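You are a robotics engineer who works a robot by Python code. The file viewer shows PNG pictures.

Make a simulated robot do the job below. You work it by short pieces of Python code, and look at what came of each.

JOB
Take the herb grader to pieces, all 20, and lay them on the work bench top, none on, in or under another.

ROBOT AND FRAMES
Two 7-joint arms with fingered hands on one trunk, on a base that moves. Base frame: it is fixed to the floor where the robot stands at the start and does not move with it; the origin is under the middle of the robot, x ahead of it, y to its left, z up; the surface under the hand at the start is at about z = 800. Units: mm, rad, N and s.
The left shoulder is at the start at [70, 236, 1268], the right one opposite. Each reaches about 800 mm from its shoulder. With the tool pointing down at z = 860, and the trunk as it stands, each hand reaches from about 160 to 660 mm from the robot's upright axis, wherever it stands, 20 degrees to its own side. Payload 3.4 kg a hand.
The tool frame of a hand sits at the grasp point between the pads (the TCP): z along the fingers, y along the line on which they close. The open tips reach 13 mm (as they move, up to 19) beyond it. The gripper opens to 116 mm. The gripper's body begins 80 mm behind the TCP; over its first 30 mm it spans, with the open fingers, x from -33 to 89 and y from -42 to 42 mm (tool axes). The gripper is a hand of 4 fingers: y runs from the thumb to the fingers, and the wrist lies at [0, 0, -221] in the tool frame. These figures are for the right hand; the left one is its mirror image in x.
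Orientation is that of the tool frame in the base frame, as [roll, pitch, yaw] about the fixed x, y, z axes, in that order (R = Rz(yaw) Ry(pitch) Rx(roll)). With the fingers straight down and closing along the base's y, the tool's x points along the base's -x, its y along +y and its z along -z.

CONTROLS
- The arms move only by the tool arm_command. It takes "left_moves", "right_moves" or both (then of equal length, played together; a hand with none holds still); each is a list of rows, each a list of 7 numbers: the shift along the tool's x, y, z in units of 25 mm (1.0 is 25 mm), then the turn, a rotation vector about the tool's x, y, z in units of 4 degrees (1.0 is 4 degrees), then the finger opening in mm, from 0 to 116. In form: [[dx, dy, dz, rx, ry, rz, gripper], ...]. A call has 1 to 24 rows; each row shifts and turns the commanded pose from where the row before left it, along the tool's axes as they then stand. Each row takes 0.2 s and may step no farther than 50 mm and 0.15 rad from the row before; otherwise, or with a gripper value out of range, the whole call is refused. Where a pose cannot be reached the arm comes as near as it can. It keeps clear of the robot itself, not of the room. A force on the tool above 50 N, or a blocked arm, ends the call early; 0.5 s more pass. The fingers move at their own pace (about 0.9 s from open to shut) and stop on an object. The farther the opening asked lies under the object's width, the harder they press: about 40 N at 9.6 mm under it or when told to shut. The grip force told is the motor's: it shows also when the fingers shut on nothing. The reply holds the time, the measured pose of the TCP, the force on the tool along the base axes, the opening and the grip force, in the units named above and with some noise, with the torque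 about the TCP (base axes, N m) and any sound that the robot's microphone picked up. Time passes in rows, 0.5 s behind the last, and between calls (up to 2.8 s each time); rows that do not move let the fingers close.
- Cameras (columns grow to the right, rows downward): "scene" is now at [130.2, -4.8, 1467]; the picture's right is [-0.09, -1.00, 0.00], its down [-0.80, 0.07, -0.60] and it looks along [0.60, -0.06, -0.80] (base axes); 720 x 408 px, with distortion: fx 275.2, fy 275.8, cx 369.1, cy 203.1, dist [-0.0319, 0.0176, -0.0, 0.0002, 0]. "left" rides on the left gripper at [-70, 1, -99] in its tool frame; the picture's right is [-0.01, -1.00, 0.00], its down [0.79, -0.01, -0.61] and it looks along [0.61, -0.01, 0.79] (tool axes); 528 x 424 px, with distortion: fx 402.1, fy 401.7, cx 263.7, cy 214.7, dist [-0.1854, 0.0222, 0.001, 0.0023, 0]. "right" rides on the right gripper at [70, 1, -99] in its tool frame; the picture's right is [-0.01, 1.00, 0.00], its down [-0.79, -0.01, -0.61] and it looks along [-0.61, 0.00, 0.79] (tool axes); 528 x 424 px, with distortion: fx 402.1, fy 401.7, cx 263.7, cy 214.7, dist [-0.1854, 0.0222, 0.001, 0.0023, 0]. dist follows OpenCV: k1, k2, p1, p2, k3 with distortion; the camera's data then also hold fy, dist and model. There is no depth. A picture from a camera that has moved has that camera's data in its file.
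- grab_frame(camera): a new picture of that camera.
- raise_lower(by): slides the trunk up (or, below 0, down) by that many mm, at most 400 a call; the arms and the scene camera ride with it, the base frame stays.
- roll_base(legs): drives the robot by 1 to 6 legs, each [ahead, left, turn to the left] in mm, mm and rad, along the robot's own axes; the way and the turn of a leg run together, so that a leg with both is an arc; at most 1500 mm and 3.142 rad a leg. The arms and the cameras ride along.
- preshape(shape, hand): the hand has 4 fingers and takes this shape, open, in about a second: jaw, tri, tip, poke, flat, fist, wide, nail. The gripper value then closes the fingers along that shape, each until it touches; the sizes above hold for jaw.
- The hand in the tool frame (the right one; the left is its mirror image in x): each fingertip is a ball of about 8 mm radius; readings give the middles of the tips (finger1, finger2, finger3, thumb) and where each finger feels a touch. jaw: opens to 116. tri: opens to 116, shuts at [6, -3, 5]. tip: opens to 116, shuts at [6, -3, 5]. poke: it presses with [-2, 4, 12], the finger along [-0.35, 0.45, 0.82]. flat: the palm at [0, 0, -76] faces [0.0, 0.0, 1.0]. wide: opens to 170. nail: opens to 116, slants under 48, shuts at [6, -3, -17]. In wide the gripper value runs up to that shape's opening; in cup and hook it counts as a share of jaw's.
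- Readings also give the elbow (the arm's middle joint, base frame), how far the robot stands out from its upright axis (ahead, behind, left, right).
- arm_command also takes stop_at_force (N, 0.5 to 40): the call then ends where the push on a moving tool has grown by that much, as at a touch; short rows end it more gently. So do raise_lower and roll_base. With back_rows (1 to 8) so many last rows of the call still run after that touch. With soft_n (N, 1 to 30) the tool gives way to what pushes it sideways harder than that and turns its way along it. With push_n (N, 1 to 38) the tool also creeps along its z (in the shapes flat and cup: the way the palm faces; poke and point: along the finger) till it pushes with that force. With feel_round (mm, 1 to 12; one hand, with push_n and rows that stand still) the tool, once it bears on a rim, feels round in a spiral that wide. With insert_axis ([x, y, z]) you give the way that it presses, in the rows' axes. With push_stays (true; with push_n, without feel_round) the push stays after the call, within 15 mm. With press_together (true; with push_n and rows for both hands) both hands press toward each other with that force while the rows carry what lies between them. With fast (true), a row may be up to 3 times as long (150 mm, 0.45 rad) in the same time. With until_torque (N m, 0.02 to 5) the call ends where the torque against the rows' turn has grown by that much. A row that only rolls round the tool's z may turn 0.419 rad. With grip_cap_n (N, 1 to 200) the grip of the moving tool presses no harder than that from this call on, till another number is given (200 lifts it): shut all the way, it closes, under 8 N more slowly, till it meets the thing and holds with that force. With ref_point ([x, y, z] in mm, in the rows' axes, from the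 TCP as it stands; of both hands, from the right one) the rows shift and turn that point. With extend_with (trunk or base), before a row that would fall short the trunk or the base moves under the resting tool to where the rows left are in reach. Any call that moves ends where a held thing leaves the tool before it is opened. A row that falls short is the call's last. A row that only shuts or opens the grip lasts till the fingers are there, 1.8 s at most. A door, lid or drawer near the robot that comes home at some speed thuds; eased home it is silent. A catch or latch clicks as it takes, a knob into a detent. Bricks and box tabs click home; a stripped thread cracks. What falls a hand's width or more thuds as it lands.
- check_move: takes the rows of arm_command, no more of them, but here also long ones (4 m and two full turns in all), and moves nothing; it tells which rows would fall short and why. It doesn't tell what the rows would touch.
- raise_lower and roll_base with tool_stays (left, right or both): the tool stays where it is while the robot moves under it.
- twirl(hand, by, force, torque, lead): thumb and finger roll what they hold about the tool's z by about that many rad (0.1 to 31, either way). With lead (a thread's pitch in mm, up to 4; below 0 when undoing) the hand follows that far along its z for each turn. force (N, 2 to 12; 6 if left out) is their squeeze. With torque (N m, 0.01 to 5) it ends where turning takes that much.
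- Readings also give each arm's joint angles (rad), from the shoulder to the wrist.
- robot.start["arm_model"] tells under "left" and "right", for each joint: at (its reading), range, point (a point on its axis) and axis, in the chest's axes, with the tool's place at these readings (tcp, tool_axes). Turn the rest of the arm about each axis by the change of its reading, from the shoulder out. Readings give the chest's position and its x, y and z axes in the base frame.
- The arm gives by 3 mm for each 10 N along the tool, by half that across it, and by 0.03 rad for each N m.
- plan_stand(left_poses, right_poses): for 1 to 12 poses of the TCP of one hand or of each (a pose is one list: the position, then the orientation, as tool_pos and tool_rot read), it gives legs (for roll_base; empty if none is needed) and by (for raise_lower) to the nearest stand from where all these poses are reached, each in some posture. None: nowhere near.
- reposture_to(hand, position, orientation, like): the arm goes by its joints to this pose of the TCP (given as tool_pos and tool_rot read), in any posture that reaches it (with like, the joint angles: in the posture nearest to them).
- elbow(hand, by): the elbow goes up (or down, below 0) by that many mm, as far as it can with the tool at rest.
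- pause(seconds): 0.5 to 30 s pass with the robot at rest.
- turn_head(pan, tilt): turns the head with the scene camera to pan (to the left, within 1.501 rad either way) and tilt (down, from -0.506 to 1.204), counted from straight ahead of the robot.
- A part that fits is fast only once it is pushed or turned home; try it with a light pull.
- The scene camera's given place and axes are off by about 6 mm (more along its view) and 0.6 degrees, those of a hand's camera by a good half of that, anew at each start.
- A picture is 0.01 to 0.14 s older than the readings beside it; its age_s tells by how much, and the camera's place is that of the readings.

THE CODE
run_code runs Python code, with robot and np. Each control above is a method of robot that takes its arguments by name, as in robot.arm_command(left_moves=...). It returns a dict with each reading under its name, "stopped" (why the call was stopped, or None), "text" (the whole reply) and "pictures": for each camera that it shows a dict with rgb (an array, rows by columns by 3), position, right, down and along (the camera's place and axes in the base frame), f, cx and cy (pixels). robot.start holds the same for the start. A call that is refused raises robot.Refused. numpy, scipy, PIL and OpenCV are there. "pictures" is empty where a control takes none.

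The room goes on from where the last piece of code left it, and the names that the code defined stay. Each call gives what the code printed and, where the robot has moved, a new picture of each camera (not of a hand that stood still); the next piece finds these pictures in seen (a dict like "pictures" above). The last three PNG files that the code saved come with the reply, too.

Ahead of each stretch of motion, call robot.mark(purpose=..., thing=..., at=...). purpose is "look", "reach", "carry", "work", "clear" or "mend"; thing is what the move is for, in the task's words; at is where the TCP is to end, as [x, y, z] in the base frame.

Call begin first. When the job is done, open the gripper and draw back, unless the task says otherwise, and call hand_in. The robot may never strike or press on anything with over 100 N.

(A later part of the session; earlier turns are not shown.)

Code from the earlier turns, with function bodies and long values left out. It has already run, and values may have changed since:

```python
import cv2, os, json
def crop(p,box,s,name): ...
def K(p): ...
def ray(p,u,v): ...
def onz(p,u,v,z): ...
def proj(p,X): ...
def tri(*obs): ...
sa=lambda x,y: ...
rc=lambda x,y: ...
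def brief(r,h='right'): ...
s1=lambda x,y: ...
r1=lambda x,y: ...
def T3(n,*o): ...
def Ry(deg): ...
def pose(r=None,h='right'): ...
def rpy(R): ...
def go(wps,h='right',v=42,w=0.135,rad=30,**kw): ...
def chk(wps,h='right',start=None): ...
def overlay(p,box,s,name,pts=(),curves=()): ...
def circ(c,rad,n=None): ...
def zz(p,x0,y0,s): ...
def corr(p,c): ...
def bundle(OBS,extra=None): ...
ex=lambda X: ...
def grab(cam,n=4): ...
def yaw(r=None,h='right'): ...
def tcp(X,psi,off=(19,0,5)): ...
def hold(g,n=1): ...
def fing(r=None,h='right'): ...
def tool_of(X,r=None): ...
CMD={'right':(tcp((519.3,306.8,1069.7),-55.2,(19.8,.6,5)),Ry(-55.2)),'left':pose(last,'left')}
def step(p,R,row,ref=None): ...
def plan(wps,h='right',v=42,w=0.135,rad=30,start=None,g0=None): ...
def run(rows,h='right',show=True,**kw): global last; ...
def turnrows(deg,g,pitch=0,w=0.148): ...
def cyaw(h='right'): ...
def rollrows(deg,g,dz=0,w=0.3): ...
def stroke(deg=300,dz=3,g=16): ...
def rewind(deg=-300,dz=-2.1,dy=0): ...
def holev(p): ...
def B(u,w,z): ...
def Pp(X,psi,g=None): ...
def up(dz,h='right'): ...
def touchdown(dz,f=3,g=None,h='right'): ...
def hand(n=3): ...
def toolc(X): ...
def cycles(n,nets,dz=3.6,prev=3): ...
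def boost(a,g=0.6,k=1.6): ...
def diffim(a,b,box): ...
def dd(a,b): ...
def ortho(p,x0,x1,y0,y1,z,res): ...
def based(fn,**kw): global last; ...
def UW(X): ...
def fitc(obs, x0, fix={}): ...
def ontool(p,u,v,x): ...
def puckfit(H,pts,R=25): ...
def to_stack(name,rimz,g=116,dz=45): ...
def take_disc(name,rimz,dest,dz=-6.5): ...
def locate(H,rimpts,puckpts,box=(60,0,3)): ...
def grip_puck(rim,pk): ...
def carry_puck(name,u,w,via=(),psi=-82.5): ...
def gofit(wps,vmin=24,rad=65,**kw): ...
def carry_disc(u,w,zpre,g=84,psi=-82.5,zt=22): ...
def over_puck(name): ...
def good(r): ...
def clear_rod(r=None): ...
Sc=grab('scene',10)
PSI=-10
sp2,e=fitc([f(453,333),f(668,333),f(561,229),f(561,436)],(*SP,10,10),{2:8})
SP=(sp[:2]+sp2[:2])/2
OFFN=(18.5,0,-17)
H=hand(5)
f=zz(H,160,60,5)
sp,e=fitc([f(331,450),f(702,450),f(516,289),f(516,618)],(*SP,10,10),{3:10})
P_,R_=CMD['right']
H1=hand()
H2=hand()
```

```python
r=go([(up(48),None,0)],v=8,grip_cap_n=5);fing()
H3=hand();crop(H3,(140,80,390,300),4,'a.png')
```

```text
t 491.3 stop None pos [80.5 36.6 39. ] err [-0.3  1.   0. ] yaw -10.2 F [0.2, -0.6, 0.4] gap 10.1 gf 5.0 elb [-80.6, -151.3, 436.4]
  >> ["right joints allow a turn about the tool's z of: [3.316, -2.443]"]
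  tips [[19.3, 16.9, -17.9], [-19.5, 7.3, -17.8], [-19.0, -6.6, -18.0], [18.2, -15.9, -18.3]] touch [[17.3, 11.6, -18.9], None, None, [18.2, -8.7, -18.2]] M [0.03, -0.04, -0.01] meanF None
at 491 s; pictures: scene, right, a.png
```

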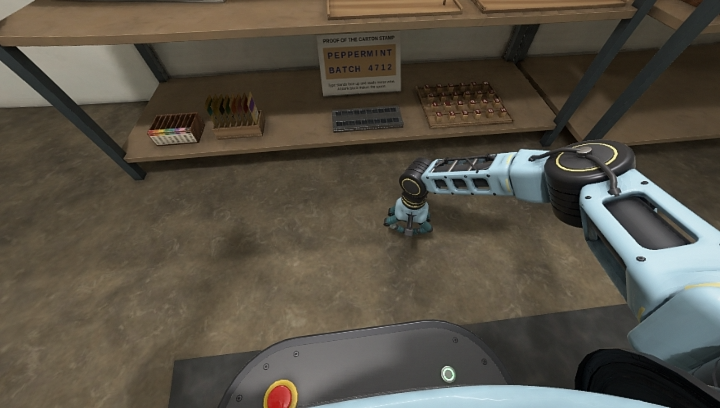

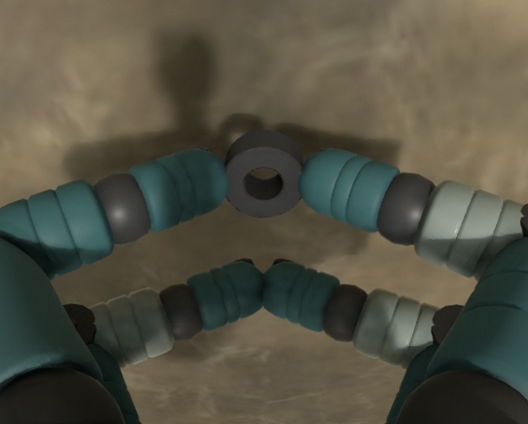

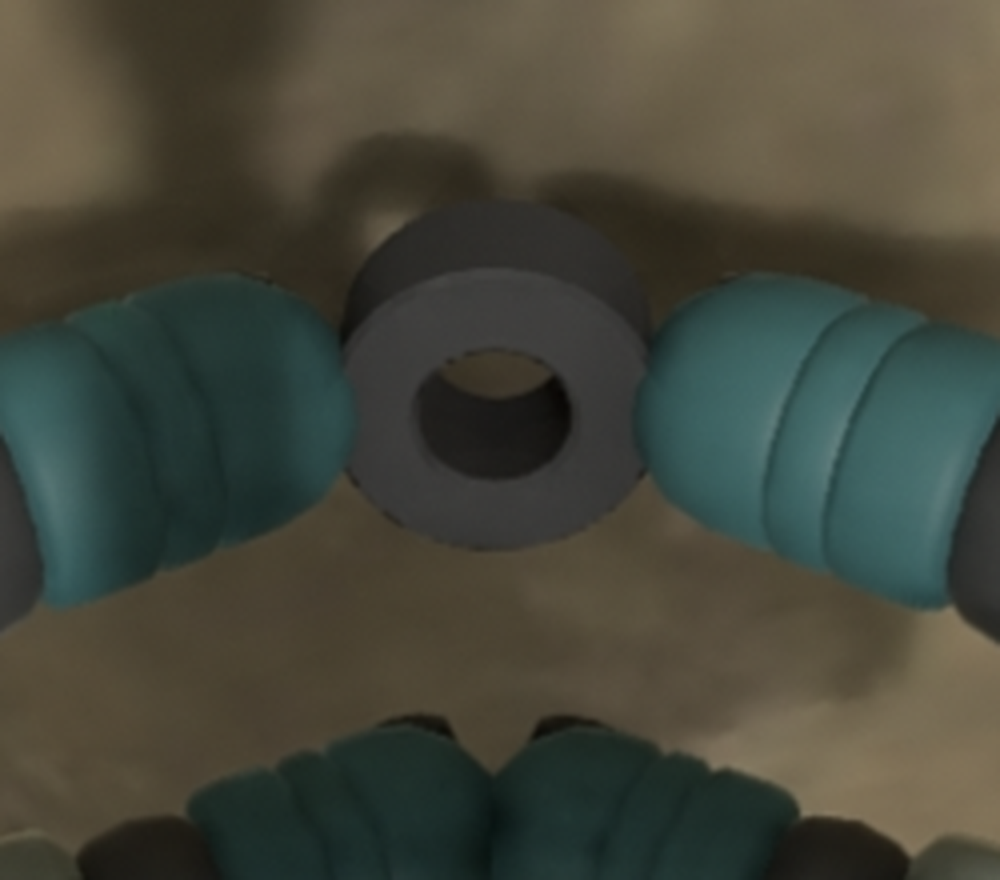

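```python
f=zz(H3,140,80,4)
sp3,e=fitc([f(341,400),f(654,405),f(497,268),f(497,550)],(*sp[:2],58,10),{3:10});print(toolc(sp3[:3]),e)
def shift(Ha,Hb):
    a=Ha['rgb'][150:212,240:290].mean(2).astype(np.float32);b=Hb['rgb'][150:212,240:290].mean(2).astype(np.float32)
    W=np.eye(2,3,dtype=np.float32)
    try:_,W=cv2.findTransformECC(a,b,W,cv2.MOTION_TRANSLATION,(3,100,1e-6));print('shift px',W[:,2].round(2).tolist())
    except Exception as ex:print('ecc failed')
last=robot.pause(seconds=4);fing()
H4=hand();shift(H3,H4);crop(H4,(140,80,390,300),4,'a.png')
```

```text
[ 16.5   0.4 -15.6] 0.37614942397350326
  tips [[19.3, 16.9, -17.9], [-19.5, 7.3, -17.8], [-19.0, -6.6, -18.0], [18.2, -15.9, -18.3]] touch [[18.3, 11.1, -17.6], None, None, [18.2, -8.7, -18.3]] M [0.01, -0.03, 0.0] meanF [-0.02, 0.08, -0.02]
shift px [-0.0, 0.029999999329447746]
at 495 s; pictures: scene, a.png
```

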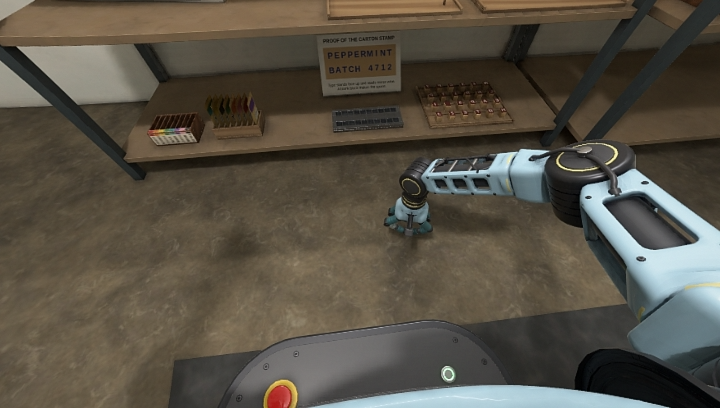

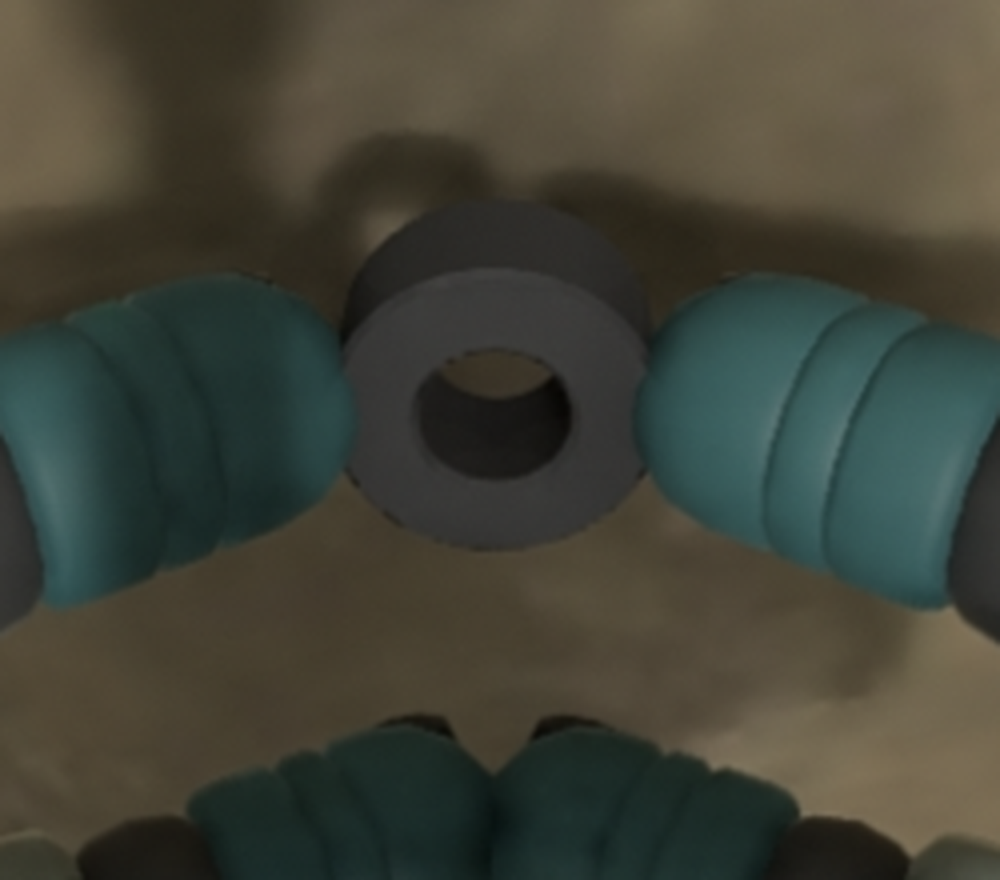

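```python
robot.mark(purpose='mend',thing='right spacer',at=tcp(B(378,275,808),PSI,(18.2,0,-17)).tolist())
r=go([(up(150),None,0)],v=16)
def held(r):
    t=r.get('right_touch');return bool(t) and t[0] is not None and t[3] is not None and not r['stopped']
Hk=hand();shift(H3,Hk)
if held(r):
    r=based(robot.raise_lower,by=355);Hk=hand();shift(H3,Hk)
if held(r):
    r=based(robot.raise_lower,by=355);Hk=hand();shift(H3,Hk)
fing();print(CMD['right'][0])
```

```text
t 498.0 stop None pos [ 80.6  36.5 190.2] err [-0.2  0.8  1.2] yaw -10.2 F [-0.1, -0.6, -0.5] gap 10.2 gf 2.9 elb [-82.9, -199.7, 521.4]
  >> ["right joints allow a turn about the tool's z of: [3.316, -2.618]"]
shift px [0.7400000095367432, 0.5]
right [ 0.9 -0.2 -0.1] left [-1.  -0.2 -1.3] base [-438.7, 129.6, 0.13] stop None chest [-439.9, 128.8, 874.7] []
shift px [0.9300000071525574, 0.5699999928474426]
right [0.8 1.3 0.1] left [-0.5 -0.6  0.3] base [-438.7, 129.6, 0.13] stop None chest [-437.7, 130.1, 1227.6] []
shift px [0.949999988079071, 0.6399999856948853]
  tips [[19.3, 16.9, -17.9], [-19.5, 7.3, -17.8], [-19.0, -6.6, -18.0], [18.3, -15.7, -17.5]] touch [[17.0, 11.0, -18.2], None, None, [18.9, -9.4, -17.8]] M [0.01, -0.04, 0.0] meanF None
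[ 81.2  36.2 899.2]
at 508 s; pictures: scene, right, left
```

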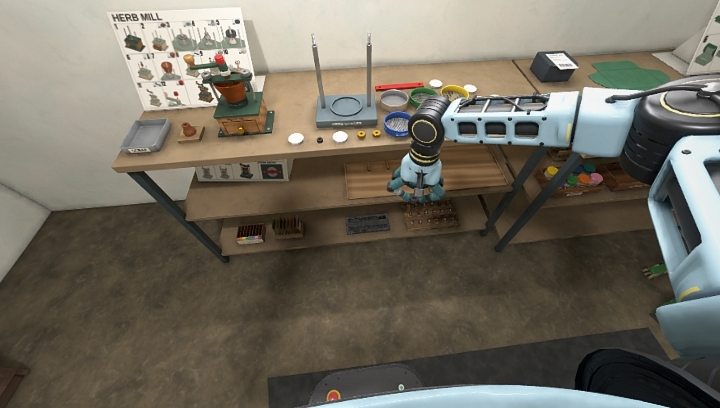

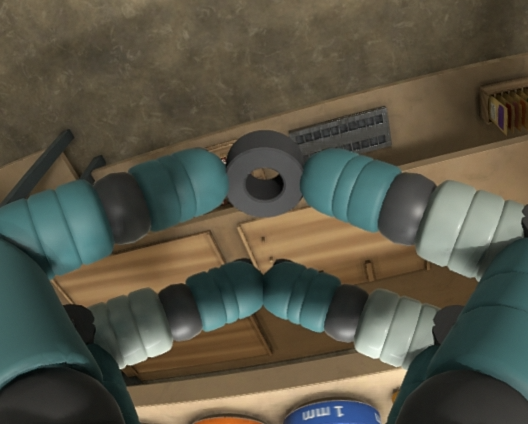

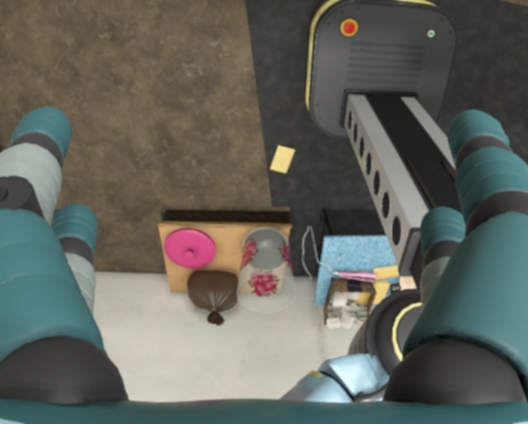

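```python
print(UW(onz(Sc,577,160,800)),UW(onz(Sc,495,253,0)),UW(onz(Sc,481,238,0)))
r=based(robot.roll_base,legs=[[540,-440,0]]);fing()
Hk=hand();shift(H3,Hk);S=grab('scene')
print(UW(CMD['right'][0]+CMD['right'][1]@[18.2,0,-17]))
overlay(S,(200,120,620,340),3,'a.png',[],[circ(B(378,275,800),10),circ(B(362,192,811),25),circ(B(287,270,811),25),circ(B(440,80,808),53)])
```

```text
[ 550.5 -114.6] [585.7 -88.6] [539.2  16.2]
right [ 0.3 -0.6 -0.4] left [ 1.6 -0.5 -0.4] base [154.0, -241.5, 0.134] stop None chest [156.5, -239.5, 1226.6] []
  tips [[19.3, 16.9, -17.9], [-19.5, 7.3, -17.8], [-19.0, -6.6, -18.0], [18.3, -15.7, -17.5]] touch [[16.7, 10.2, -17.9], None, None, [19.0, -9.1, -18.6]] M [0.0, 0.0, 0.04] meanF None
shift px [0.36000001430511475, 4.599999904632568]
[363.6 236.2]
at 512 s; pictures: scene, right, left, a.png
```

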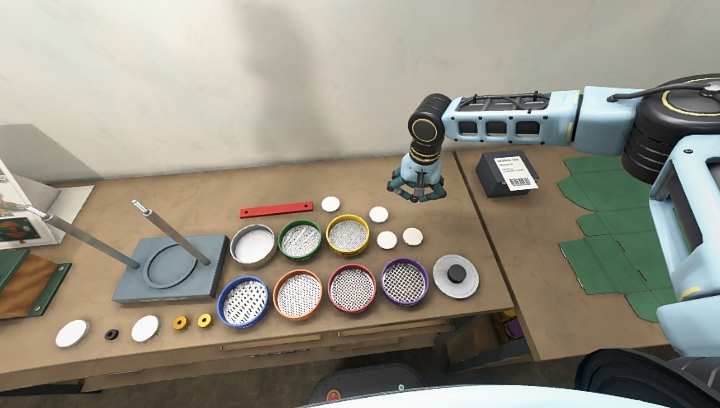

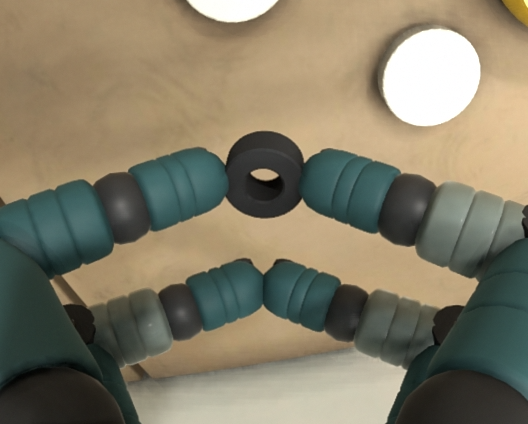

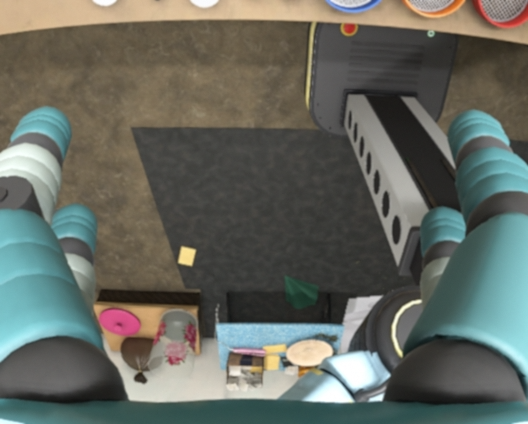

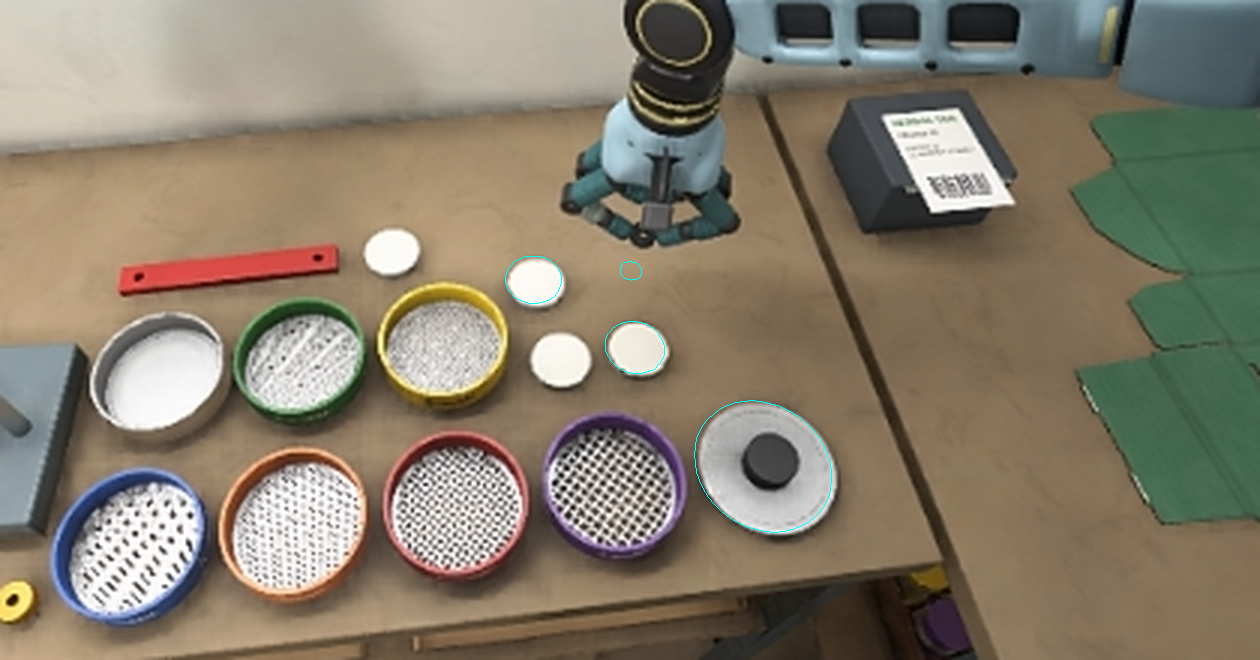

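```python
ON=(18.2,0,-17)
chk([(tcp(B(385,268,807),PSI,ON),PSI)],start=CMD['right'])
r=go([(tcp(B(385,268,875),PSI,ON),PSI,0),(tcp(B(385,268,819),PSI,ON),PSI,0)],v=16,rad=25)
if not r['stopped']:
    r=touchdown(18,2);fing()
    if r['stopped']:
        robot.mark(purpose='clear',thing='right spacer',at=B(420,170,1040).tolist())
        r=run(hold(24,2)+hold(34,2),show=False)
        r=go([(up(90),None,36),(B(420,170,1040),PSI,70)],v=30,rad=40)
S=grab('scene',8);H=hand(5)
crop(S,(20,130,560,390),3.3,'a.png')
```

```text
every row is in reach
right fingertips at the last pose, as now bent (base frame): [[693.0, -331.0, 809.0], [729.0, -348.0, 809.0], [726.0, -360.0, 809.0], [687.0, -363.0, 808.0]]
t 514.9 stop None pos [ 710.1 -351.5  802.2] err [ 1.4 -1.5  0.2] yaw -10.2 F [0.2, -0.2, -0.1] gap 10.1 gf 2.9 elb [516.8, -535.9, 1174.3]
  >> ["right joints allow a turn about the tool's z of: [3.491, -2.443]"]
  CMD reset; diff [ 0.9 -0.   8.4]
t 516.4 stop stopped in row 5 (right hand): the force on the tool changed by as much as was asked; the commanded pose now lies on the row's line, as far along as the tool got pos [ 709.8 -350.3  792.4] err [ 0.9 -0.   8.4] yaw -10.2 F [0.7, 0.6, 0.8] gap 10.1 gf 2.2 elb [514.6, -532.9, 1168.7]
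  >> ["right joints allow a turn about the tool's z of: [3.491, -2.443]", "stopped in row 5 (right hand): the force on the tool changed by as much as was asked; the commanded pose now lies on the row's line, as far along as the tool got"]
  tips [[18.3, 17.0, -17.2], [-19.5, 7.3, -17.8], [-19.0, -6.6, -18.0], [18.3, -15.7, -17.5]] touch [[16.3, 10.6, -17.1], None, None, [18.4, -9.5, -17.6]] M [0.01, -0.01, 0.02] meanF None
  >> ["right joints allow a turn about the tool's z of: [3.491, -2.443]"]
t 521.7 stop None pos [ 597.4 -396.  1039.1] err [-0.8 -1.7 -0.9] yaw -10.2 F [-0.9, 0.3, 0.3] gap 69.7 gf 0.0 elb [441.9, -662.7, 1278.1]
  >> ["right joints allow a turn about the tool's z of: [3.316, -2.618]"]
at 522 s; pictures: scene, right, a.png
```

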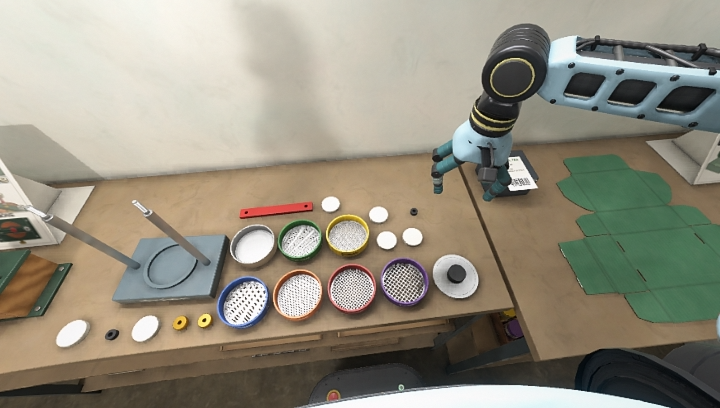

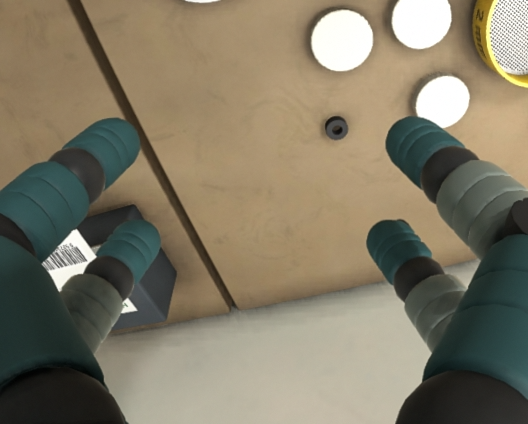

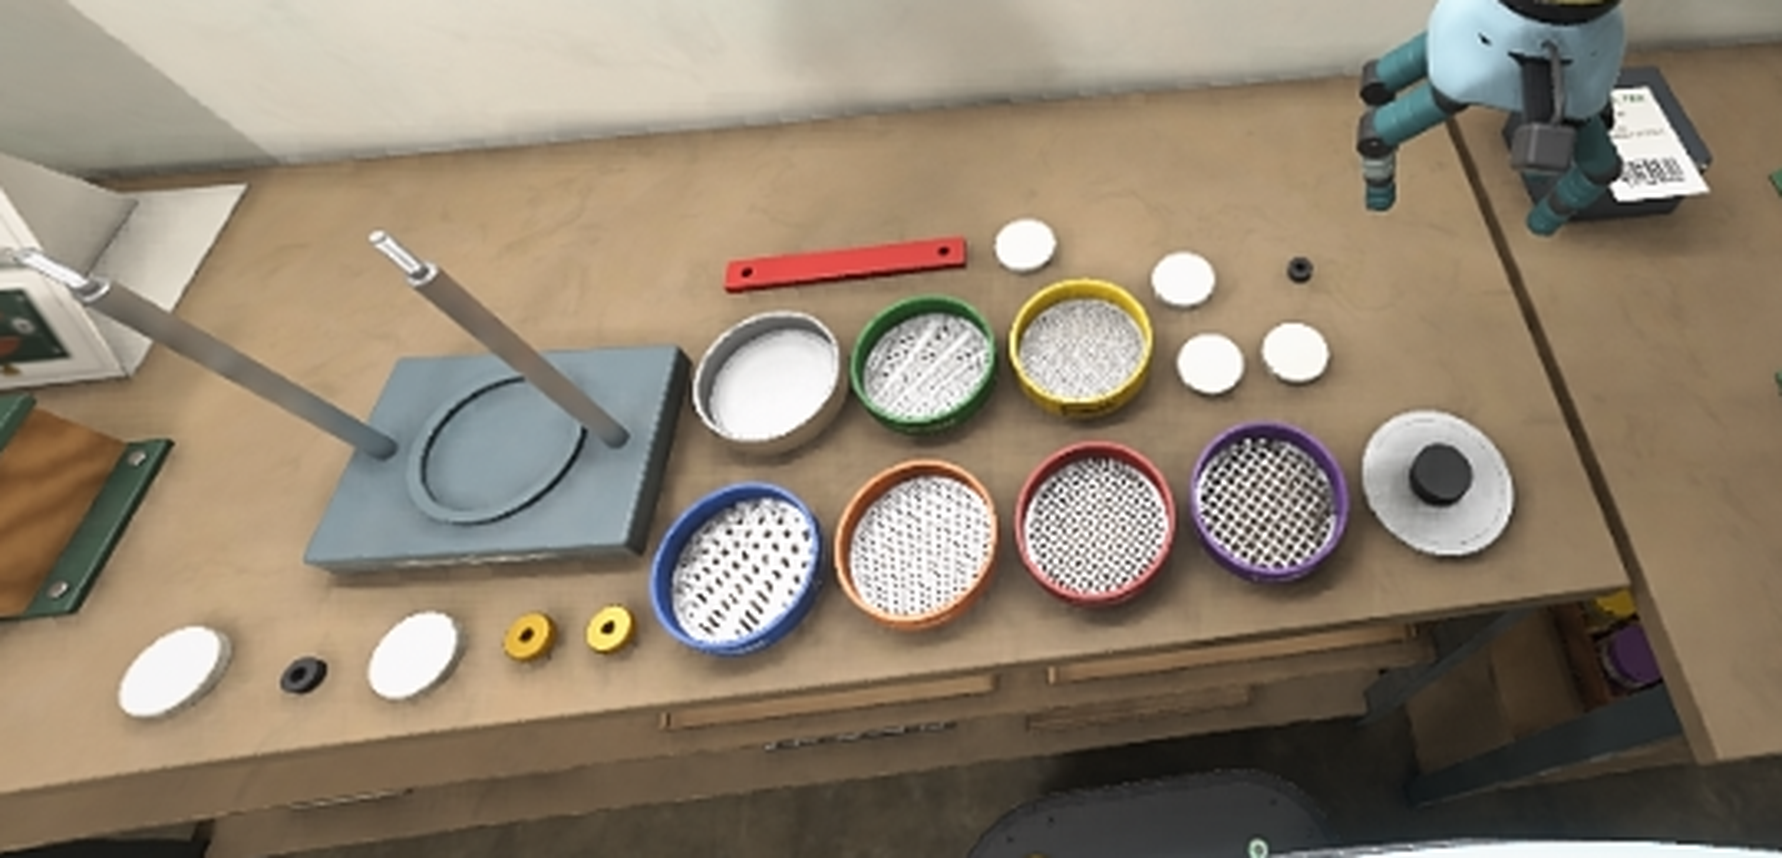

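Request:
hand_in()

```text
Handed in.
```

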